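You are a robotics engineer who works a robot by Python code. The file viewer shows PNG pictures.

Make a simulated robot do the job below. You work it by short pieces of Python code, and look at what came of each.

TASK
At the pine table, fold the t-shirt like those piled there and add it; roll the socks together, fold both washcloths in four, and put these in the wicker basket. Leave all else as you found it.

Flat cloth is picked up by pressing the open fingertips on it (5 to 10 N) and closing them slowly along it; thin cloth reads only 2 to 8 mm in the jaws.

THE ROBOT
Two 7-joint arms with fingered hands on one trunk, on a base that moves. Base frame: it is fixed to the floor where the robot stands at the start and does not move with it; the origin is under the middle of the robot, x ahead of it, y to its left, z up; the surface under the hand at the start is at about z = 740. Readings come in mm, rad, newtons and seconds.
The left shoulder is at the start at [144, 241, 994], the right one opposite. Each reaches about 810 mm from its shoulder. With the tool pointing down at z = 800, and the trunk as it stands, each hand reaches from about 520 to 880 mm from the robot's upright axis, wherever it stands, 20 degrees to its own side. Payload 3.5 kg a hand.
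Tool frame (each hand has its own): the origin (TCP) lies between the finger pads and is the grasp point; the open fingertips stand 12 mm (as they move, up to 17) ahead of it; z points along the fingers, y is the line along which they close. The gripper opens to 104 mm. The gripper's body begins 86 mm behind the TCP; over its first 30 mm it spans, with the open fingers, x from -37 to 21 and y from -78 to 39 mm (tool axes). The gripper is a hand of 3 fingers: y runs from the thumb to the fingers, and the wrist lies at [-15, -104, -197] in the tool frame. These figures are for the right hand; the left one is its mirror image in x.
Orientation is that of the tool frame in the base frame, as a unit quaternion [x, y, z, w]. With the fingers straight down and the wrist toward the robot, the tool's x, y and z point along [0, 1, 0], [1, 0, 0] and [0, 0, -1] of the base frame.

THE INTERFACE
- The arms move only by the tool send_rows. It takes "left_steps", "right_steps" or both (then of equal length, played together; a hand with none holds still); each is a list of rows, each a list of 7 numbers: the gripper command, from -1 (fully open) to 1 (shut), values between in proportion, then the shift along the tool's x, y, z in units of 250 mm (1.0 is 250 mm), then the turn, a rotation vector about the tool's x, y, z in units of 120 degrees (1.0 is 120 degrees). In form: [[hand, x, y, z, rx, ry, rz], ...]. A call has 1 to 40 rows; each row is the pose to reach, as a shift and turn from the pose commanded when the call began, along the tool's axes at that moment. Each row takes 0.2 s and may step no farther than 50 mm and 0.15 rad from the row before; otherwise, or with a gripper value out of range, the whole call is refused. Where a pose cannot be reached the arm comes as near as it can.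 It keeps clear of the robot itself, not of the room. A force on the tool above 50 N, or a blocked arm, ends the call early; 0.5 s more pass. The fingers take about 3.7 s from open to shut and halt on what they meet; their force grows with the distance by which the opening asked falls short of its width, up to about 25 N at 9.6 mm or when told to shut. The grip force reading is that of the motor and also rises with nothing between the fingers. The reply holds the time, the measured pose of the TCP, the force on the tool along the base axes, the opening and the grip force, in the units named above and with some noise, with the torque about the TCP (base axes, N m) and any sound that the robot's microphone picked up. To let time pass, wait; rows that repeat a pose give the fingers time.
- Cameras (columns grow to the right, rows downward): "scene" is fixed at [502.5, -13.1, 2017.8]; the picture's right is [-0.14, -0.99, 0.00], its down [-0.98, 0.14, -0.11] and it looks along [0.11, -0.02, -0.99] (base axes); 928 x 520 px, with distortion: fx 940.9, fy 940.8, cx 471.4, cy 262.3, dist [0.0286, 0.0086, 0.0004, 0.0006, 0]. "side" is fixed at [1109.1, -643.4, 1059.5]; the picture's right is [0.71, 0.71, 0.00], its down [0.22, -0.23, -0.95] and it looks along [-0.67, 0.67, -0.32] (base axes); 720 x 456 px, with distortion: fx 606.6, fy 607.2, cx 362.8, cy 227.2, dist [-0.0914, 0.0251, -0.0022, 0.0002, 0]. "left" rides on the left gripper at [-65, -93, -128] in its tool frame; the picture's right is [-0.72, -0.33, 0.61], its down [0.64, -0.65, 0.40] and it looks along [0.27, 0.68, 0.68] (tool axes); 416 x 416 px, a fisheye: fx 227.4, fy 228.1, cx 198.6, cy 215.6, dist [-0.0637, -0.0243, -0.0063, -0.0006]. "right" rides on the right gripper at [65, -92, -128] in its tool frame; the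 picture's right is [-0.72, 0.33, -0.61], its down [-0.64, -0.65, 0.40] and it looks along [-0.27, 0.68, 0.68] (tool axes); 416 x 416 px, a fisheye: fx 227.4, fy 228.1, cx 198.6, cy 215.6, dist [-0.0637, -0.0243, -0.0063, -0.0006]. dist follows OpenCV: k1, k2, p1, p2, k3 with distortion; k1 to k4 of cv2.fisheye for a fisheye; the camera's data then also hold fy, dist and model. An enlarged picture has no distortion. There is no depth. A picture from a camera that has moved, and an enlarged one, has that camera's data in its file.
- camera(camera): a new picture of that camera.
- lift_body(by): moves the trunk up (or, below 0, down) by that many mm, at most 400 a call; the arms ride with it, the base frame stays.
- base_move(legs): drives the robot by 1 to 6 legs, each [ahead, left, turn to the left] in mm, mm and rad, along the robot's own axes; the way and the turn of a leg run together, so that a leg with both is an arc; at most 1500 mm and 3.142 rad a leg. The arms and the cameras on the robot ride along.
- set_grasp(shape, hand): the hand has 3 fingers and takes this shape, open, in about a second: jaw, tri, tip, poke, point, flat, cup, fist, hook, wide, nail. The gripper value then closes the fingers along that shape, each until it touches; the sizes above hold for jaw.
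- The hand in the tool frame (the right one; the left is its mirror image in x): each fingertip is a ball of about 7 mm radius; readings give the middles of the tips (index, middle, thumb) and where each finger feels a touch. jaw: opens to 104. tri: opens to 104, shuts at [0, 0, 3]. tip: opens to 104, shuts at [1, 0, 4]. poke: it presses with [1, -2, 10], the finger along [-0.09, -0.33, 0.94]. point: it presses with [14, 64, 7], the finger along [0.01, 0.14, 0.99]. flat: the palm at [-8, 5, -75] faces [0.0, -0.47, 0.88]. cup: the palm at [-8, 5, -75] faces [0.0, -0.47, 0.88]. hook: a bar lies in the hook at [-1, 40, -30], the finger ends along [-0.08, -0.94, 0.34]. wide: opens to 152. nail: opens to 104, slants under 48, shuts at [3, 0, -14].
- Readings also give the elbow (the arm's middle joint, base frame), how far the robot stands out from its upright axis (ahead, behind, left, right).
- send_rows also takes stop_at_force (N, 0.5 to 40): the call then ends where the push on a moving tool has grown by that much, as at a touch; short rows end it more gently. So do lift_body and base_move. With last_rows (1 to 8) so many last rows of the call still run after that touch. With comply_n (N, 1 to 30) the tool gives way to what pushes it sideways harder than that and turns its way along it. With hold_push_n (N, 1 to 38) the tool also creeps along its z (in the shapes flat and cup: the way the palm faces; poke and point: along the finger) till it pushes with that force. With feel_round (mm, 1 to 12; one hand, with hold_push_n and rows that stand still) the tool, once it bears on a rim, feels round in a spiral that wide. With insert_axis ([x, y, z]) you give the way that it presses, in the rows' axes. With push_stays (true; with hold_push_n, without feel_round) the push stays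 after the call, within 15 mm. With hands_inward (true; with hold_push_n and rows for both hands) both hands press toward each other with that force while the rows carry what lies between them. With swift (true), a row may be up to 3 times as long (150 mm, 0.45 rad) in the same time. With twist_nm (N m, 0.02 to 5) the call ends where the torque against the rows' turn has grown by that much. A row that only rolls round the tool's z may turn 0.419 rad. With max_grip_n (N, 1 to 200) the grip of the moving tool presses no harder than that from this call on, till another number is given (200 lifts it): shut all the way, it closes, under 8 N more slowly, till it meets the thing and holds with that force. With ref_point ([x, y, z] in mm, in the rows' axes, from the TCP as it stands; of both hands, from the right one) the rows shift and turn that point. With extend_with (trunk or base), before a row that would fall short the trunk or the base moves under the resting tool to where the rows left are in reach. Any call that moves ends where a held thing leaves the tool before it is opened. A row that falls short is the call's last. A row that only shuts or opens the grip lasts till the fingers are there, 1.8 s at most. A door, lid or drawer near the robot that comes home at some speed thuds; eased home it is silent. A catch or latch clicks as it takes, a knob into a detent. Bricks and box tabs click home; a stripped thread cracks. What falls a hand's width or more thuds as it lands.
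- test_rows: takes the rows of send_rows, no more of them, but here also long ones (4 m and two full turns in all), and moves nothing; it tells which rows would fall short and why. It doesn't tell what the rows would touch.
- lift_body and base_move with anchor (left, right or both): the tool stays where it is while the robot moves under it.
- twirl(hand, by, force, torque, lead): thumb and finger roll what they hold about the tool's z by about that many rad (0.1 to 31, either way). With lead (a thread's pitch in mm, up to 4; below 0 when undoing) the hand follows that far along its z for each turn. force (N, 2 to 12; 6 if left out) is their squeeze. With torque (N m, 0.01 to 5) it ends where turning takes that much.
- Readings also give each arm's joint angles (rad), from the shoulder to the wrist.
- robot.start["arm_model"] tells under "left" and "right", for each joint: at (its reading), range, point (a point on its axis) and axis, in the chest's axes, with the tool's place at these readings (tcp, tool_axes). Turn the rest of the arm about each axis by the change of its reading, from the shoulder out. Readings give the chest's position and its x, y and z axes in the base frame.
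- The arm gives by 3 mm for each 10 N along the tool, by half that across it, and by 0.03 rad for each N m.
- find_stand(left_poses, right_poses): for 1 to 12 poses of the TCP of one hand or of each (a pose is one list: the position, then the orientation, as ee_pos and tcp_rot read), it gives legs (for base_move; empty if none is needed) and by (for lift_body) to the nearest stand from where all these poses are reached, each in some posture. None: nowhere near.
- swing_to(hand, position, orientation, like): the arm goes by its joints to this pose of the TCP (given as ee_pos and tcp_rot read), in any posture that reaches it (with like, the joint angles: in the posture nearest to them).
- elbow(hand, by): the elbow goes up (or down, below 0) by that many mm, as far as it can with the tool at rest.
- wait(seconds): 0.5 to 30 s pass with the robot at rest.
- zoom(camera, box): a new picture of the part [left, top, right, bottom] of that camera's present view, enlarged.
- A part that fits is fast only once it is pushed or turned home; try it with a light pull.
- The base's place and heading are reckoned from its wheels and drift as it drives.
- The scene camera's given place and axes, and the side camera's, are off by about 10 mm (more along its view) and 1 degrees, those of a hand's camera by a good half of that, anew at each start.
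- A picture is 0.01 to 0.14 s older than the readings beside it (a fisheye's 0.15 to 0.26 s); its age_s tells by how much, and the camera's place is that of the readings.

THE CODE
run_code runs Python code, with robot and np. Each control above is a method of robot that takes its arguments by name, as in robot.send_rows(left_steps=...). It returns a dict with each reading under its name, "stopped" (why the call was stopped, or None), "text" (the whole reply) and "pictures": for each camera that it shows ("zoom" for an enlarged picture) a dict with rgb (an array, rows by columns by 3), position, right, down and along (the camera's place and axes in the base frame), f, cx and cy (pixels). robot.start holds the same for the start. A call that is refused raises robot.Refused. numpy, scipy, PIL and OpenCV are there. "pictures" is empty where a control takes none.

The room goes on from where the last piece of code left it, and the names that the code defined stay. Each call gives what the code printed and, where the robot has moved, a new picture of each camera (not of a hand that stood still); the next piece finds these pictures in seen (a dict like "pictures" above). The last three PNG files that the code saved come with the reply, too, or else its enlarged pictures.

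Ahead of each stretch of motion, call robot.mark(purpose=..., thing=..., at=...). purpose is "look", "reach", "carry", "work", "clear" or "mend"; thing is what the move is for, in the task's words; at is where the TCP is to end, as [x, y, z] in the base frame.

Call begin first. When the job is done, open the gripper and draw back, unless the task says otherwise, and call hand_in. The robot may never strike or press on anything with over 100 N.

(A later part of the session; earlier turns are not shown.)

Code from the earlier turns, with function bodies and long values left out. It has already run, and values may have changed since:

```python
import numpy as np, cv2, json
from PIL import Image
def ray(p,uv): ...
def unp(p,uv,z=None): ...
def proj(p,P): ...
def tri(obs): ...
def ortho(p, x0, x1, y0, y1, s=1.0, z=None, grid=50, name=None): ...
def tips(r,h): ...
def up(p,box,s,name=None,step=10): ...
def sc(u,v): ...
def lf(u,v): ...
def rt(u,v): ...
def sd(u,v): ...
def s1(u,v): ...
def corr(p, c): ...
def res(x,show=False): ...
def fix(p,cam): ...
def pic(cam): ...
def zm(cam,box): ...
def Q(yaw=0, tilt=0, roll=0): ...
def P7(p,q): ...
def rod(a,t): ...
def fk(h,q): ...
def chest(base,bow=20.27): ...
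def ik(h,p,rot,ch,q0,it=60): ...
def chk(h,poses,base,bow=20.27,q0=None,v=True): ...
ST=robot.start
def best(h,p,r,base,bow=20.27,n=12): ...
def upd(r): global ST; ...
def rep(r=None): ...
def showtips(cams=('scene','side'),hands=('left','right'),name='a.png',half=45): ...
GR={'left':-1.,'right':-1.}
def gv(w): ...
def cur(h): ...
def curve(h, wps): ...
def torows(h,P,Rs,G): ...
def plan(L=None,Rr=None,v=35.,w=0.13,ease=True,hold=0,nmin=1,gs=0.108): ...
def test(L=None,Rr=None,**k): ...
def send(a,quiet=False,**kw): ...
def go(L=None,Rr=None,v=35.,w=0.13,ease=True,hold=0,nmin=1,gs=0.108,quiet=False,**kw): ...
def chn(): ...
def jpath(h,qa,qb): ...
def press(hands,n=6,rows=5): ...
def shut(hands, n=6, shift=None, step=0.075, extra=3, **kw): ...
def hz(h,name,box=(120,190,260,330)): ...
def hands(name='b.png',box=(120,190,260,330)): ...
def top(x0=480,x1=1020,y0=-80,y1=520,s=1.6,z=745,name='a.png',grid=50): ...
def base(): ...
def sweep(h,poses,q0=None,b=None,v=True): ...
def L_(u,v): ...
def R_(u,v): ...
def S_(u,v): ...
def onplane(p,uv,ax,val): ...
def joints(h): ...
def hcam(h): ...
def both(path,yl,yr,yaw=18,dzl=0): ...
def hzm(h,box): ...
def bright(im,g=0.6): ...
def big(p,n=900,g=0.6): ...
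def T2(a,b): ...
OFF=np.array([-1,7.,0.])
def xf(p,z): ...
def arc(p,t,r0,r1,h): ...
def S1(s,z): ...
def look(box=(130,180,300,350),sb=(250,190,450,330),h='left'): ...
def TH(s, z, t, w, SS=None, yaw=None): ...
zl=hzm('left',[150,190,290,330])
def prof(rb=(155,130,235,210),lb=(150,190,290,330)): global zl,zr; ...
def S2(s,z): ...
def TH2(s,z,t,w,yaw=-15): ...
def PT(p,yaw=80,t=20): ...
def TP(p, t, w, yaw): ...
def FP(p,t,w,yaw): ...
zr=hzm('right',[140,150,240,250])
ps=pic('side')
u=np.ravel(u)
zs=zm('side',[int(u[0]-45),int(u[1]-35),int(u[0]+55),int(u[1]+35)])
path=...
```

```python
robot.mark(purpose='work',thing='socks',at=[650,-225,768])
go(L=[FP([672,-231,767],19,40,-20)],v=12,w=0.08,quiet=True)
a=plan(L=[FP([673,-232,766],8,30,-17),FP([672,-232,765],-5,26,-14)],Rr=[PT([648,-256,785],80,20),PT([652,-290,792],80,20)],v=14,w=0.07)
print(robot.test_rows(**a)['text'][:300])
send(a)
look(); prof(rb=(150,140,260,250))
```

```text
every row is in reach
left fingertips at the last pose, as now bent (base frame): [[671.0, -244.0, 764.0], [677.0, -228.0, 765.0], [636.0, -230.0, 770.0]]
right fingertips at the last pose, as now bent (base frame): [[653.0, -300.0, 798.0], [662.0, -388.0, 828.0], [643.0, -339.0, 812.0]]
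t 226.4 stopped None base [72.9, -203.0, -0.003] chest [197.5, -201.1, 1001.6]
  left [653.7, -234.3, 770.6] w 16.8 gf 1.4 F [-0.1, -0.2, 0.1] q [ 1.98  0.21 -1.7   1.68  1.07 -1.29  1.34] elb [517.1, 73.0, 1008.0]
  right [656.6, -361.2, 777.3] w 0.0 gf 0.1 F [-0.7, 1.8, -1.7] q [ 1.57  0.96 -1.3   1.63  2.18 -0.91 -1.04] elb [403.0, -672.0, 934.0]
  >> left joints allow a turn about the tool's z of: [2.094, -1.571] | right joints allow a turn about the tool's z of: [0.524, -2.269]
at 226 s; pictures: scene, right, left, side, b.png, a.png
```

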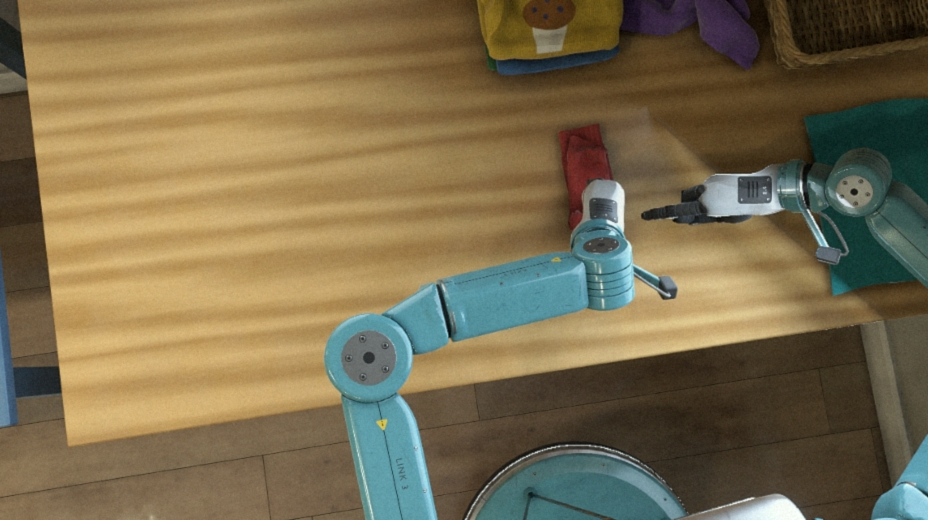

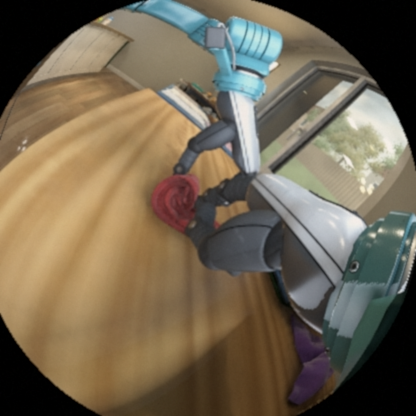

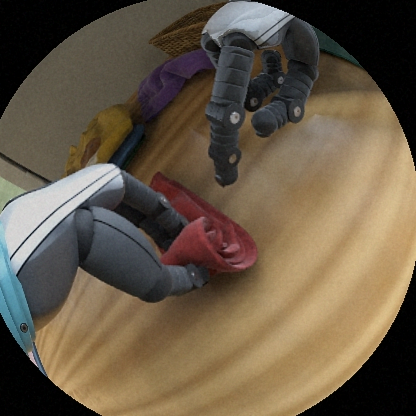

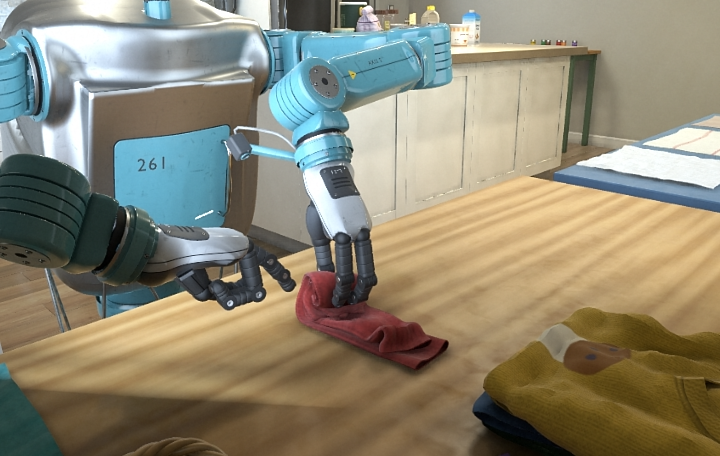

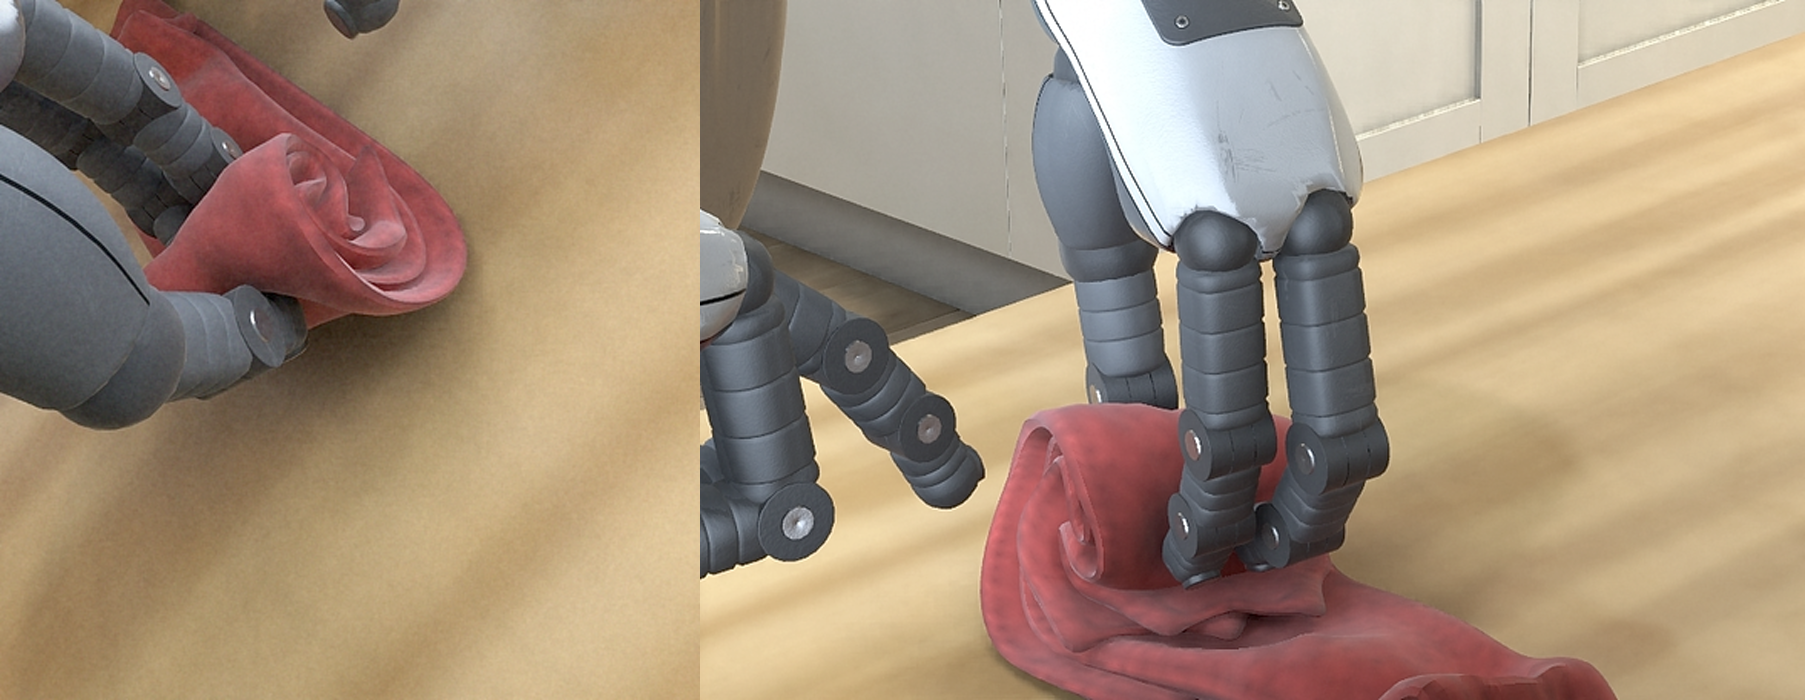

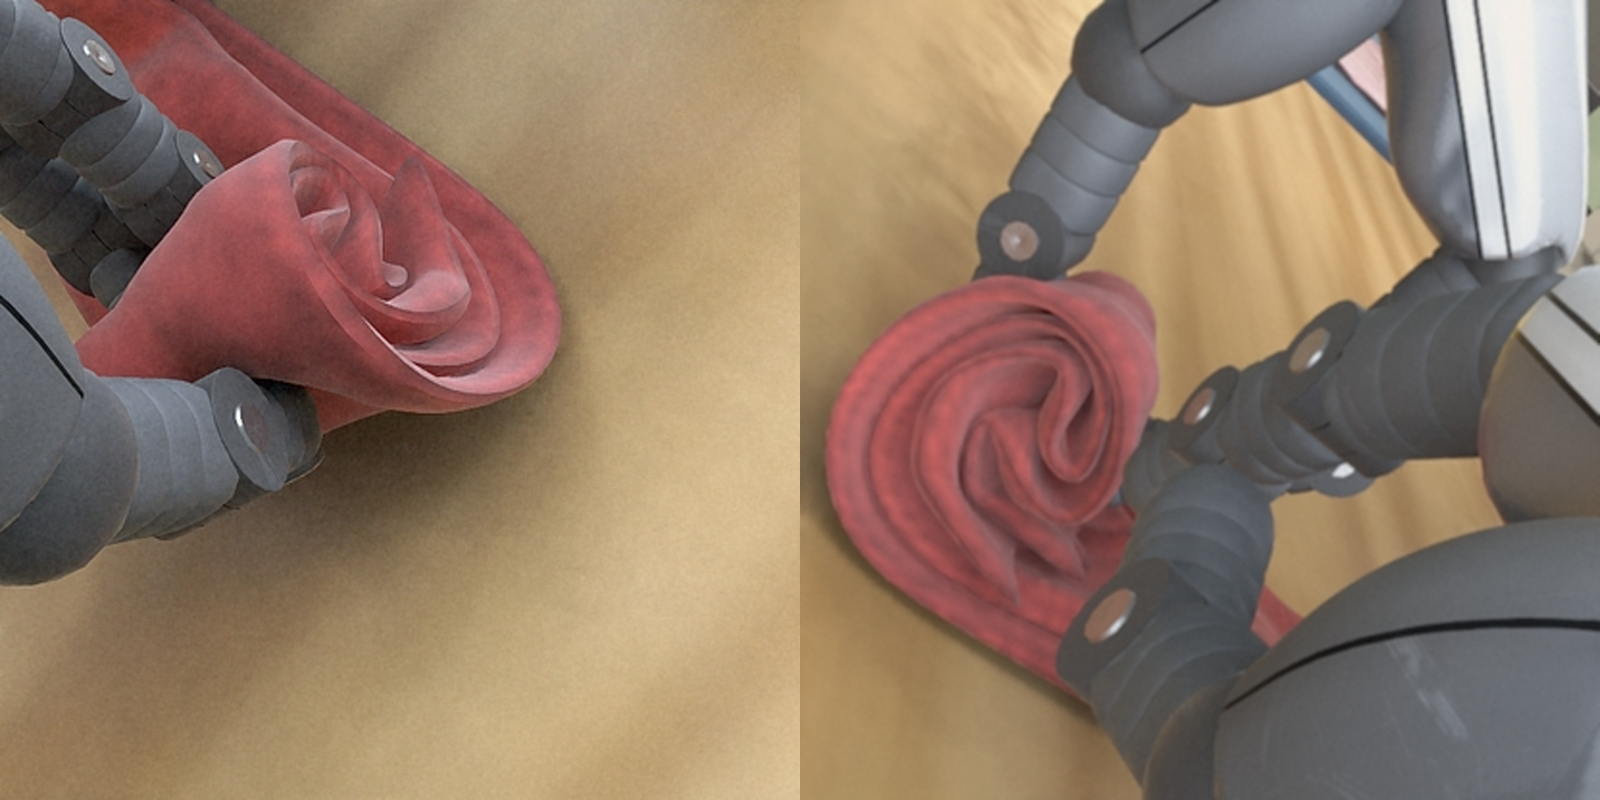

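```python
print(tips(ST,'left')+OFF, GR, gv(26), ST['text'][:1800] if 'text' in ST else ST.keys())
print(zr['rgb'].shape, zl['rgb'].shape)
def side_ortho(p,y,x0=590,x1=730,z0=725,z1=830,s=7,name=None):
    xs=np.arange(x0,x1,1/s); zs=np.arange(z1,z0,-1/s); X,Z=np.meshgrid(xs,zs)
    P=np.c_[X.ravel(),np.full(X.size,y),Z.ravel()]
    uv=proj(p,P).astype(np.float32)
    im=cv2.remap(bright(p['rgb'],0.8),uv[:,0].reshape(X.shape),uv[:,1].reshape(X.shape),cv2.INTER_CUBIC)
    im=np.ascontiguousarray(im)
    for x in range(int(np.ceil(x0/20)*20),x1,20):
        cv2.line(im,(int((x-x0)*s),0),(int((x-x0)*s),im.shape[0]),(255,255,255),1); cv2.putText(im,str(x),(int((x-x0)*s)+2,14),0,0.5,(255,255,255),1)
    for z in range(int(np.ceil(z0/20)*20),z1,20):
        cv2.line(im,(0,int((z1-z)*s)),(im.shape[1],int((z1-z)*s)),(255,255,255),1); cv2.putText(im,str(z),(2,int((z1-z)*s)-2),0,0.5,(255,255,255),1)
    if name: Image.fromarray(im).save(name)
    return im
side_ortho(zr,-262,name='a.png');
```

```text
[[ 665.932 -235.844  765.53 ]
 [ 670.105 -220.293  766.537]
 [ 638.269 -223.287  768.237]] {'left': 0.5, 'right': -1.0} 0.5 time: 226.4
left_ee_pos: [653.7, -234.3, 770.6]
left_tcp_rot: [0.787, 0.615, -0.027, -0.036]
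left_wrist_force: [-0.1, -0.2, 0.1]
left_moment: [0.02, 0.01, 0.02]
left_grip_width: 16.8
left_gripper_force: 1.4
left_shape: jaw
left_fingertips: [[-5.1, 15.3, 3.7], [11.0, 15.5, 2.7], [0.4, -14.7, 3.7]]
left_joint angles: [1.979, 0.208, -1.696, 1.682, 1.072, -1.29, 1.335]
left_elbow: [517.1, 73.0, 1008.0]
right_ee_pos: [656.6, -361.2, 777.3]
right_tcp_rot: [0.087, 0.981, 0.173, 0.015]
right_wrist_force: [-0.7, 1.8, -1.7]
right_moment: [-0.03, -0.09, -0.11]
right_grip_width: 0.0
right_gripper_force: 0.1
right_shape: point
right_fingertips: [[14.2, 62.5, 0.2], [-10.3, -6.9, -56.6], [16.8, 31.3, -27.3]]
right_joint angles: [1.571, 0.955, -1.297, 1.628, 2.182, -0.908, -1.045]
right_elbow: [403.0, -672.0, 934.0]
left joints allow a turn about the tool's z of: [2.094, -1.571]
right joints allow a turn about the tool's z of: [0.524, -2.269]
trunk travel left (down, up): [-95.0, 659.0]
robot x, y, heading: [72.9, -203.0, -0.003]
stands out: [640.0, 240.0, 330.0, 540.0]
chest position: [197.5, -201.1, 1001.6]
chest axes: [[0.9386, -0.0012, -0.345], [0.0013, 1.0, 0.0], [0.345, -0.0005, 0.9386]]
(416, 416, 3) (416, 416, 3)
at 226 s; pictures: a.png
```

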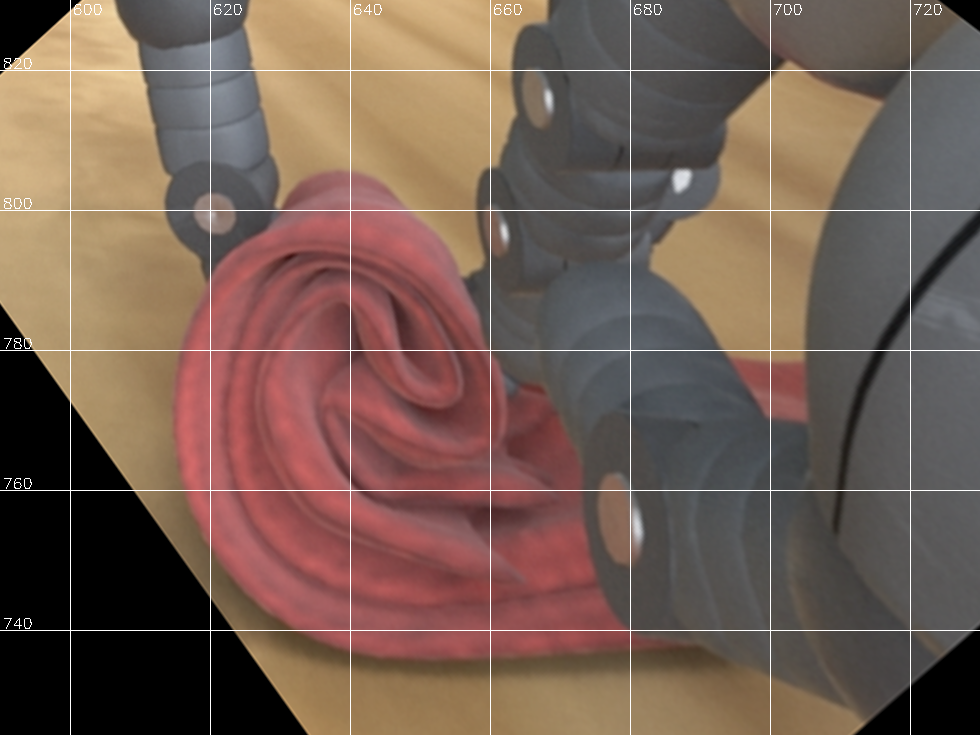

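```python
for c in ([640,-228],[600,-215],[590,-200]):
    print(c)
    q=sweep('left',[(np.array([c[0],c[1],774.]),Q(-5,t),t) for t in (-20,-45,-60,-70)])
    q=sweep('left',[(np.array([c[0]+15,c[1],768.]),Q(-5,t),t) for t in (-30,0,25,45)],q0=q)
for t,x in ((-55,615),(-62,605),(-68,600)):
    a=plan(L=[([635,-224,773],Q(-9,-28),0.5),([x,-215,776],Q(-4,t),0.5)],v=14,w=0.08)
    print(t,robot.test_rows(**a)['text'][:400])
```

```text
[640, -228]
  left [ 640. -228.  774.] [-20] err 0 margin 0.52 j2 elbow [ 518.   53. 1011.] q [ 1.98  0.12 -1.65  1.46  1.35 -1.42  1.28]
  left [ 640. -228.  774.] [-45] err 0 margin 0.28 j2 elbow [512. -18. 995.] q [ 1.93 -0.12 -1.62  0.78  1.71 -1.63  0.82]
  left [ 640. -228.  774.] [-60] err 32 margin 0.00 j2 elbow [482. -98. 982.] q [ 1.88 -0.4  -1.57  0.08  1.72 -1.88  0.44]
  left [ 640. -228.  774.] [-70] err 64 margin 0.01 j2 elbow [482. -97. 979.] q [ 1.86 -0.4  -1.53  0.08  1.74 -2.    0.45]
  left [ 655. -228.  768.] [-30] err 376 margin 0.00 j2 elbow [ 481.  -98. 1011.] q [ 1.98 -0.4  -1.51  0.03  1.59 -1.45 -0.57]
  left [ 655. -228.  768.] [0] err 1342 margin 0.00 j2 elbow [ 455.  -97. 1114.] q [ 2.35 -0.4  -1.22  0.03  1.85 -1.05 -3.  ]
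  left [ 655. -228.  768.] [25] err 1358 margin 0.00 j6 elbow [ 413.  -87. 1182.] q [ 2.6  -0.39 -0.72  0.12  2.27 -2.01 -3.  ]
  left [ 655. -228.  768.] [45] err 190 margin 0.00 j2 elbow [ 454.  -86. 1127.] q [ 2.52 -0.4  -2.57  1.98  0.67 -1.46 -3.  ]
[600, -215]
  left [ 600. -215.  774.] [-20] err 0 margin 0.58 j6 elbow [ 516.   76. 1020.] q [ 2.02  0.19 -1.68  1.68  1.36 -1.42  1.43]
  left [ 600. -215.  774.] [-45] err 0 margin 0.44 j6 elbow [ 518.   31. 1005.] q [ 1.97  0.04 -1.67  1.16  1.77 -1.57  1.02]
  left [ 600. -215.  774.] [-60] err 0 margin 0.22 j6 elbow [509. -26. 983.] q [ 1.89 -0.15 -1.66  0.68  1.89 -1.79  0.75]
  left [ 600. -215.  774.] [-70] err 29 margin 0.00 j2 elbow [481. -98. 970.] q [ 1.83 -0.4  -1.56  0.03  1.75 -2.01  0.43]
  left [ 615. -215.  768.] [-30] err 572 margin 0.00 j2 elbow [ 481.  -98. 1011.] q [ 1.98 -0.4  -1.54  0.03  1.65 -1.51 -1.1 ]
  left [ 615. -215.  768.] [0] err 1128 margin 0.00 j2 elbow [ 484.  -90. 1023.] q [ 1.95 -0.4  -0.78  0.03  2.35 -1.25 -3.  ]
  left [ 615. -215.  768.] [25] err 180 margin 0.00 j2 elbow [ 394.  -86. 1201.] q [ 2.87 -0.4  -2.57  2.14  0.75 -0.92 -3.  ]
  left [ 615. -215.  768.] [45] err 176 margin 0.00 j2 elbow [ 456.  -86. 1124.] q [ 2.5  -0.4  -2.57  2.12  0.7  -1.62 -3.  ]
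[590, -200]
  left [ 590. -200.  774.] [-20] err 0 margin 0.58 j6 elbow [ 514.   92. 1022.] q [ 2.03  0.25 -1.69  1.76  1.36 -1.42  1.45]
  left [ 590. -200.  774.] [-45] err 0 margin 0.45 j6 elbow [ 518.   52. 1008.] q [ 1.98  0.11 -1.68  1.27  1.78 -1.55  1.06]
  left [ 590. -200.  774.] [-60] err 0 margin 0.26 j6 elbow [516.   5. 989.] q [ 1.91 -0.04 -1.69  0.87  1.94 -1.75  0.83]
  left [ 590. -200.  774.] [-70] err 0 margin 0.04 j6 elbow [497. -63. 966.] q [ 1.83 -0.27 -1.63  0.33  1.87 -1.97  0.57]
  left [ 605. -200.  768.] [-30] err 0 margin 0.56 j6 elbow [ 517.   76. 1013.] q [ 1.99  0.19 -1.68  1.51  1.53 -1.44  1.24]
  left [ 605. -200.  768.] [0] err 0 margin 0.52 j4 elbow [ 513.  100. 1011.] q [ 2.    0.27 -1.74  1.99  0.92 -1.47  1.72]
  left [ 605. -200.  768.] [25] err 0 margin 0.23 j6 elbow [511.  94. 950.] q [ 1.79  0.25 -1.81  2.19  0.28 -1.78  1.85]
  left [ 605. -200.  768.] [45] err 0 margin 0.34 j4 elbow [380.  99. 746.] q [ 0.91  0.27 -1.33  2.18 -0.75 -1.56  1.16]
-55 every row is in reach
left fingertips at the last pose, as now bent (base frame): [[621.0, -227.0, 761.0], [624.0, -211.0, 761.0], [606.0, -221.0, 785.0]]
-62 every row is in reach
left fingertips at the last pose, as now bent (base frame): [[609.0, -227.0, 760.0], [612.0, -211.0, 760.0], [597.0, -221.0, 786.0]]
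-68 left hand would fall short: row 16 (row 16: joint 2 at its end (1 is at the shoulder); short by 2.0 mm and 0.052 rad; the last pose is in reach with the trunk moved by -50.0 mm; with extend_with the robot looks for a place from which the rows are in reach)
left fingertips at the last pose, as now bent (base frame): [[603.0, -227.0, 760.0], [605.0, -211.0, 759.0], [593.0, -221.0, 787.0]]
at 226 s; pictures: scene, side
```

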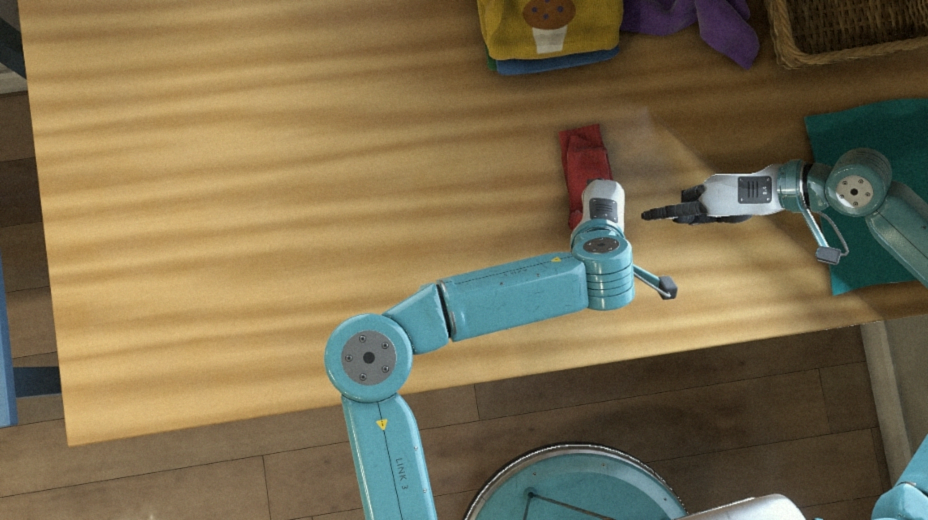

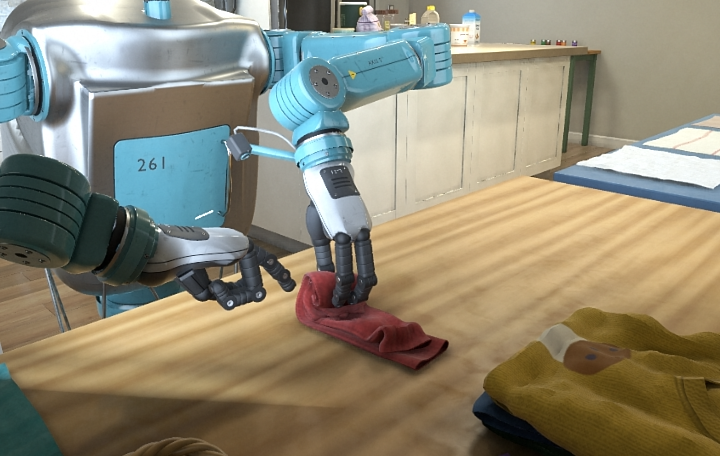

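```python
robot.mark(purpose='work',thing='socks',at=[607,-223,776])
a=plan(L=[([636,-226,773],Q(-9,-28),0.5),([607,-223,776],Q(-4,-58),0.5)],Rr=[PT([640,-290,793],80,20),PT([612,-288,795],80,20)],v=16,w=0.09)
t=robot.test_rows(**a)['text']; print(t[:300])
if 'every row' in t:
    send(a)
    zr=hzm('right',[130,130,260,260]); side_ortho(zr,-258,550,700,name='a.png'); look()
    print(tips(ST,'left')+OFF)
```

```text
every row is in reach
left fingertips at the last pose, as now bent (base frame): [[612.0, -235.0, 761.0], [615.0, -219.0, 760.0], [598.0, -229.0, 786.0]]
right fingertips at the last pose, as now bent (base frame): [[612.0, -298.0, 800.0], [621.0, -386.0, 830.0], [602.0, -337.0, 815.0]]
t 229.3 stopped None base [72.9, -203.0, -0.003] chest [197.5, -201.1, 1001.6]
  left [608.1, -229.8, 775.9] w 17.4 gf 0.3 F [-1.1, -1.7, 0.4] q [ 1.86 -0.17 -1.52  0.64  1.73 -1.82  0.78] elb [508.0, -40.0, 976.0]
  right [615.5, -359.1, 778.9] w 0.0 gf 0.0 F [-0.1, 1.3, -1.9] q [ 1.54  1.06 -1.29  1.82  2.14 -0.84 -0.97] elb [378.0, -691.0, 938.0]
  >> left joints allow a turn about the tool's z of: [1.047, -0.349] | right joints allow a turn about the tool's z of: [0.524, -2.618]
[[ 611.909 -228.794  761.202]
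 [ 613.929 -212.19   761.592]
 [ 596.214 -221.822  787.701]]
at 230 s; pictures: scene, right, left, side, a.png, b.png
```

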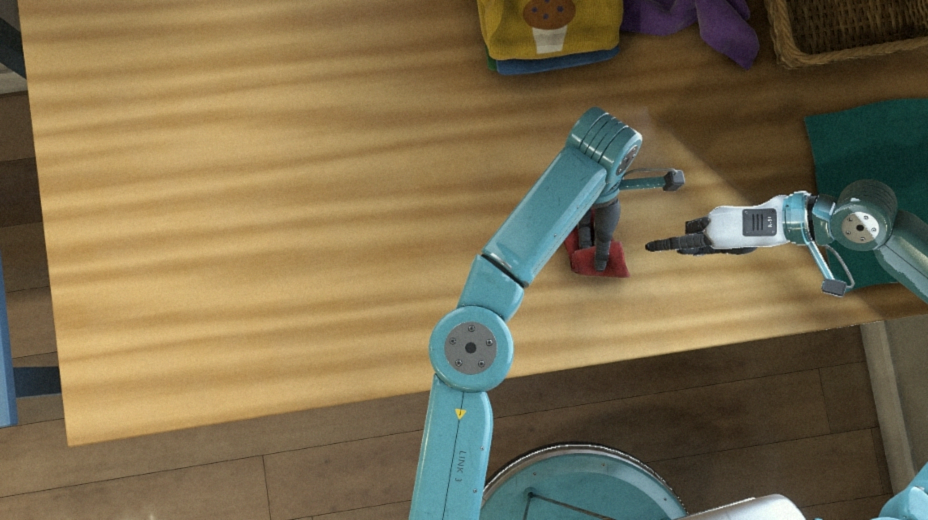

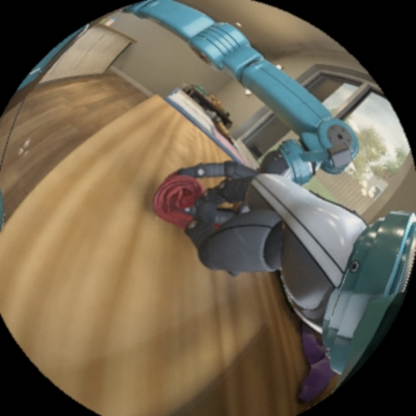

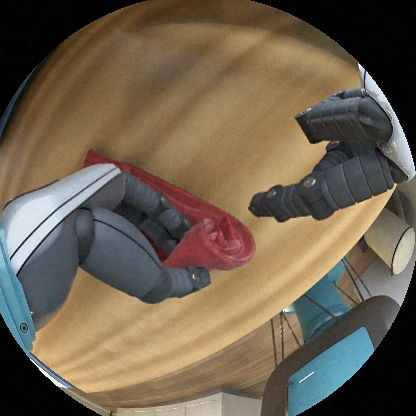

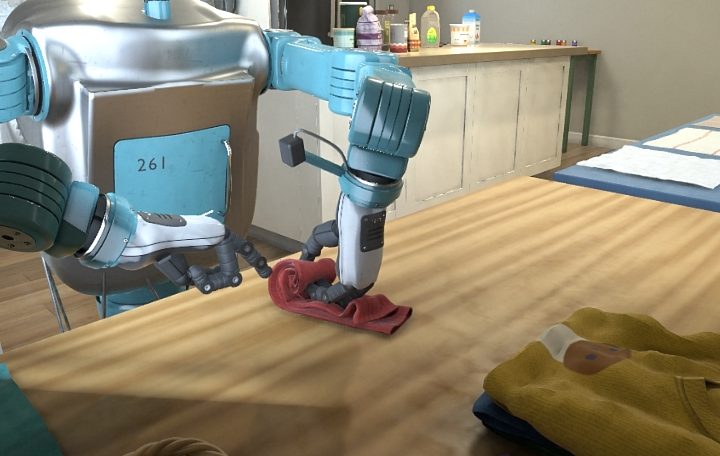

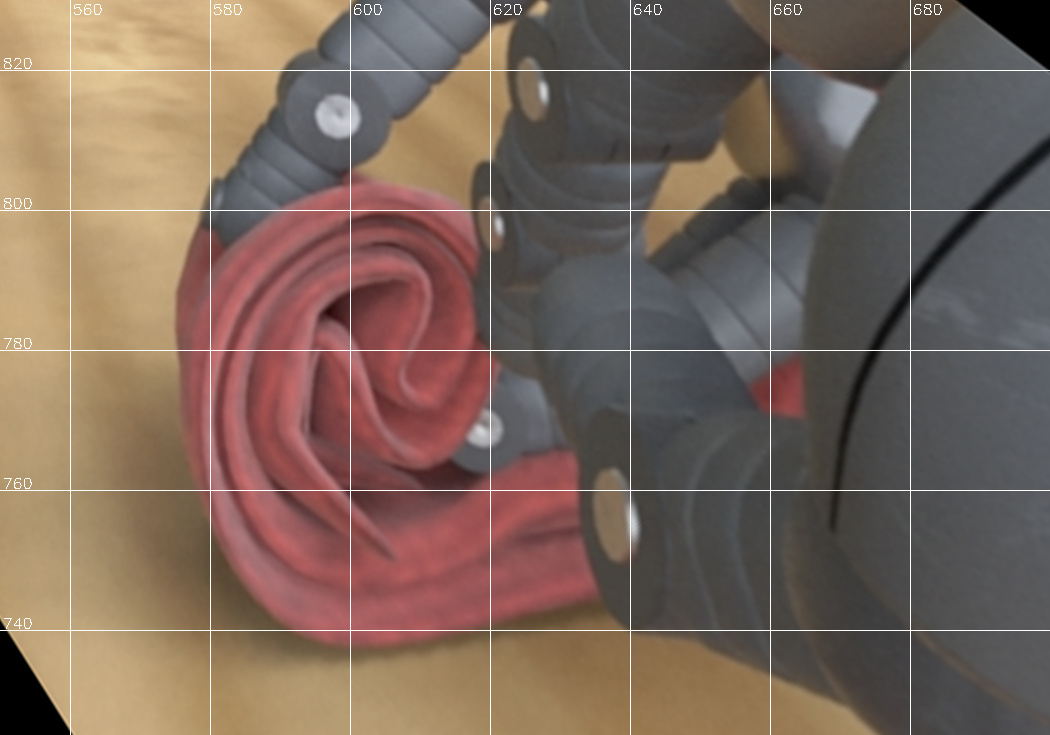

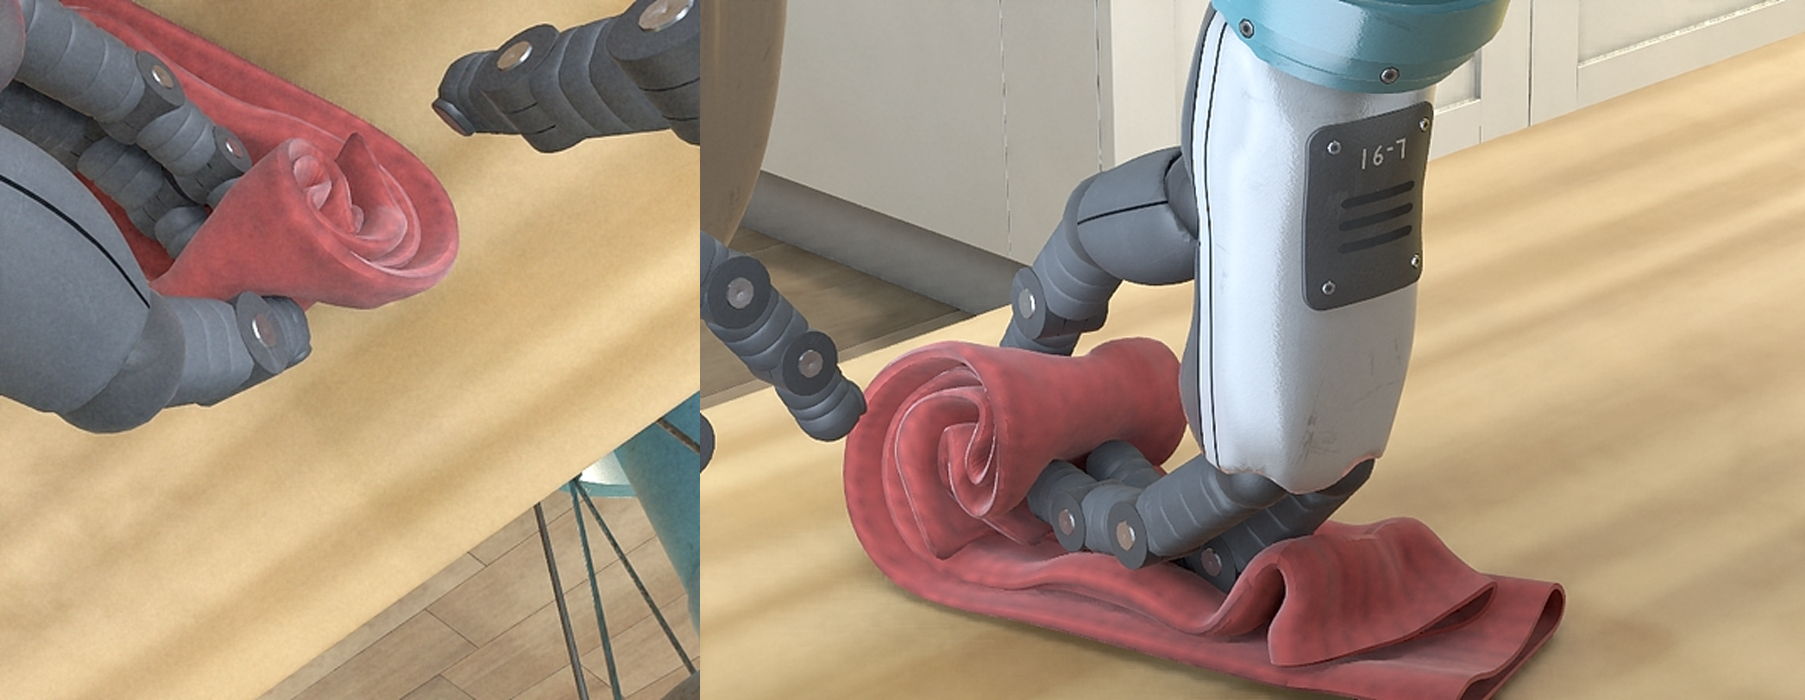

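```python
_plan0=plan
def quant(rows,g0):
    gs=[r[0] for r in rows]; last=g0; out=[]
    for i,g in enumerate(gs):
        if abs(g-last)>=0.064: last=g
        out.append(last)
    # fold a small remainder into the last change
    if abs(out[-1]-gs[-1])>1e-6:
        k=len(out)-1
        while k>0 and out[k-1]==out[-1]: k-=1
        if out[-1]!=g0:
            for j in range(k,len(out)): out[j]=gs[-1]
        else: out[-1]=gs[-1]
    for r,g in zip(rows,out): r[0]=float(g)
    return rows
def plan(L=None,Rr=None,v=35.,w=0.13,ease=True,hold=0,nmin=1,gs=0.108):
    a=_plan0(L,Rr,v,w,ease,hold,nmin,gs)
    for h in('left','right'):
        if h+'_steps' in a: a[h+'_steps']=quant([list(r) for r in a[h+'_steps']],GR[h])
    return a
robot.mark(purpose='work',thing='socks',at=[655,-224,776])
p1=TP([605,-222,788],-42,26,-3); p1=(p1[0],p1[1],gv(30))
a=plan(L=[p1,TP([619,-222,785],-25,32,-2),TP([633,-222,779],-8,34,-2)],v=14,w=0.09)
print([round(r[0],2) for r in a['left_steps']])
t=robot.test_rows(**a)['text']; print(t[:300])
if 'every row' in t:
    send(a)
    zr=hzm('right',[130,130,260,260]); side_ortho(zr,-258,560,710,name='a.png'); look()
    print(tips(ST,'left')+OFF)
```

```text
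[0.5, 0.5, 0.5, 0.42, 0.42, 0.42, 0.42, 0.42, 0.42, 0.35, 0.35, 0.35]
every row is in reach
left fingertips at the last pose, as now bent (base frame): [[673.0, -237.0, 772.0], [674.0, -220.0, 773.0], [643.0, -229.0, 777.0]]
t 232.2 stopped None base [72.9, -203.0, -0.003] chest [197.9, -201.1, 1000.8]
  left [658.9, -229.9, 778.3] w 34.6 gf 0.1 F [-0.6, 0.0, -0.2] q [ 2.03  0.16 -1.72  1.6   1.17 -1.37  1.48] elb [518.0, 58.0, 1022.0]
  right [615.5, -359.0, 779.1] w 0.0 gf 0.1 F [-0.3, 1.4, -1.7] q [ 1.54  1.06 -1.29  1.83  2.14 -0.84 -0.97] elb [378.0, -691.0, 937.0]
  >> left joints allow a turn about the tool's z of: [2.094, -1.396]
[[ 680.623 -231.175  769.964]
 [ 681.464 -213.395  771.262]
 [ 632.432 -222.317  778.194]]
at 232 s; pictures: scene, left, side, a.png, b.png
```

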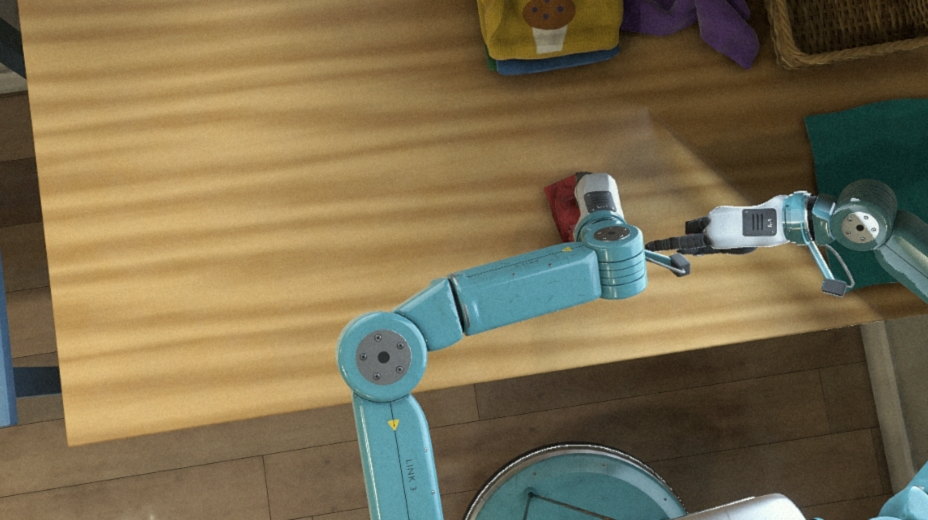

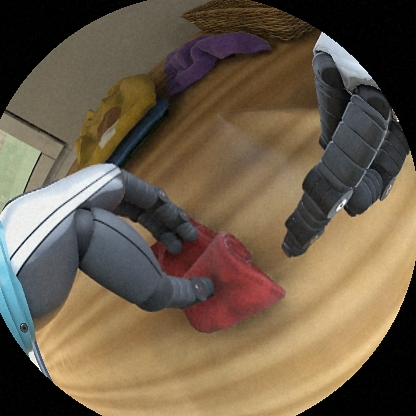

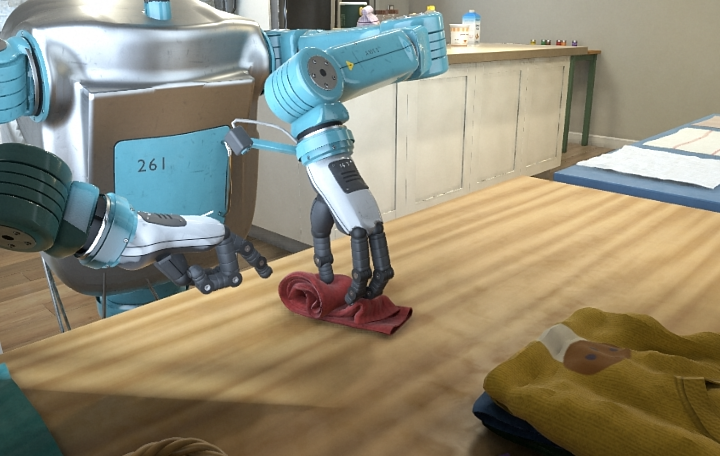

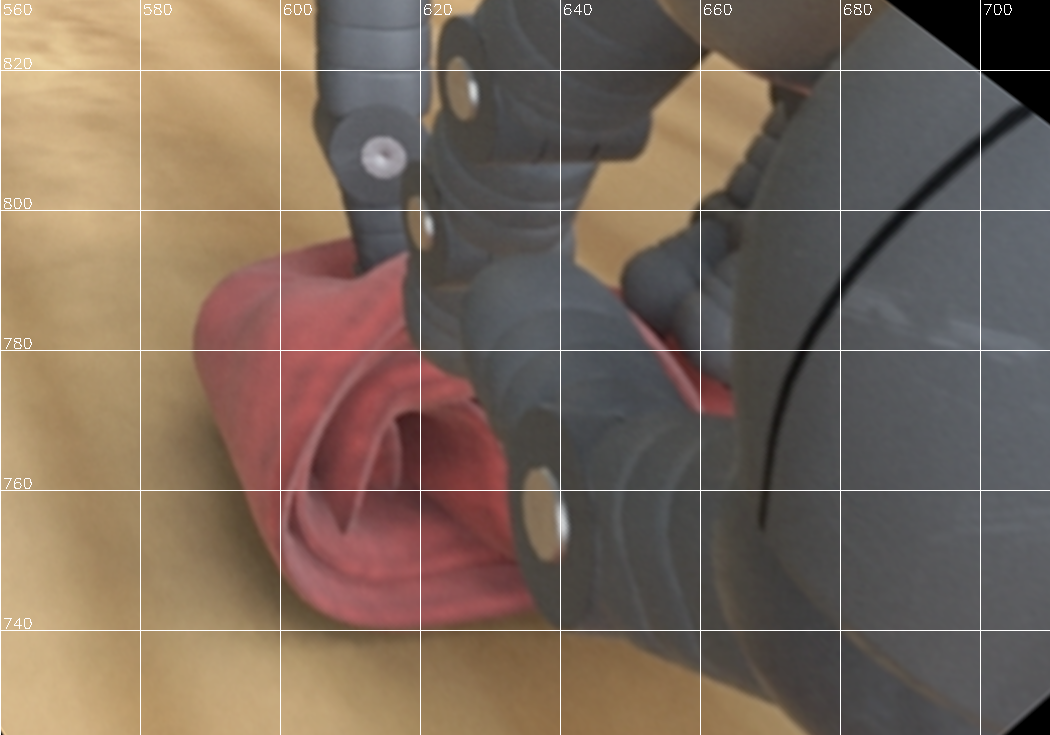

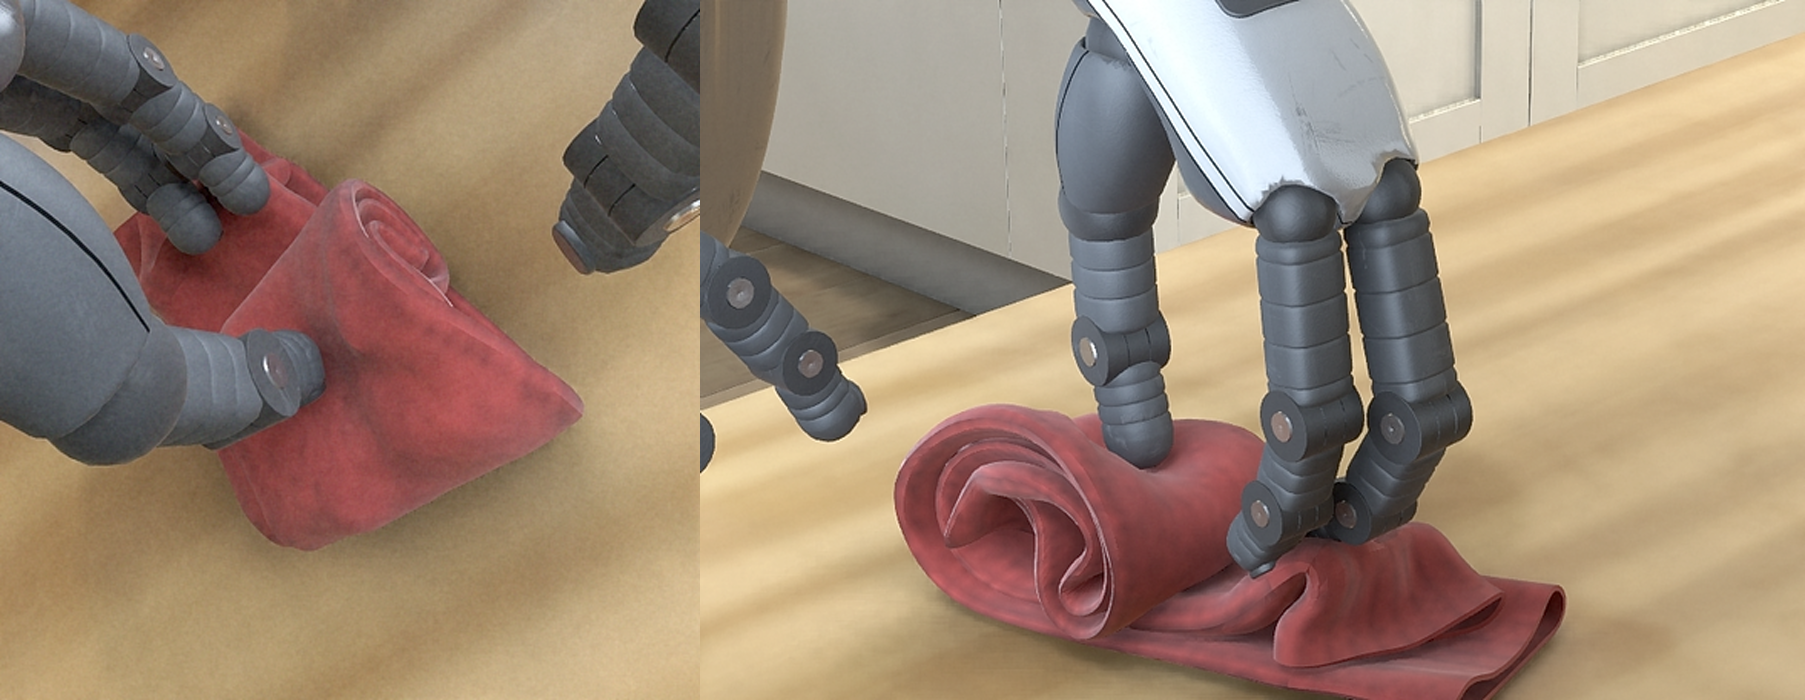

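```python
pl=hzm('left',[110,150,320,360]); ps=zm('side',[255,240,435,354])
i1=ortho(pl,570,750,-290,-150,5,770,20,'a.png'); i2=ortho(ps,570,750,-290,-150,5,748,20,'b.png'); i3=ortho(pic('scene'),570,750,-290,-150,5,750,20,'c.png')
ims=[np.array(Image.open(n)) for n in('a.png','b.png','c.png')]
Image.fromarray(np.hstack(ims)).save('a.png')
Image.fromarray(np.hstack([big(pl,832,0.8),cv2.resize(bright(ps['rgb'],0.8),(int(832*ps['rgb'].shape[1]/ps['rgb'].shape[0]),832),interpolation=cv2.INTER_CUBIC)])).save('b.png')
import os; os.remove('c.png'); print(ps['rgb'].shape)
```

```text
(456, 720, 3)
at 232 s; pictures: none, as the robot has not moved
```

View a.png

```text
The path a.png is not an absolute path, it should start with `/`. Maybe you meant /a.png?
```

```python
Image.fromarray(np.hstack(ims)).save('a.png')
Image.fromarray(np.hstack([big(pl,832,0.8),cv2.resize(bright(ps['rgb'],0.8),(int(832*ps['rgb'].shape[1]/ps['rgb'].shape[0]),832),interpolation=cv2.INTER_CUBIC)])).save('b.png')
```

```text
at 232 s; pictures: none, as the robot has not moved
```

```python
print(os.getcwd(), os.listdir('.'))
Image.fromarray(np.hstack(ims)).save('d.png')
Image.open('b.png').save('e.png')
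```

```text
/workdir/runs/start0 ['now.json', '.link', '.new', 'a.png', '.mark', '.shown', 'printed.txt', 'pics', 'b.png']
at 232 s; pictures: none, as the robot has not moved
```

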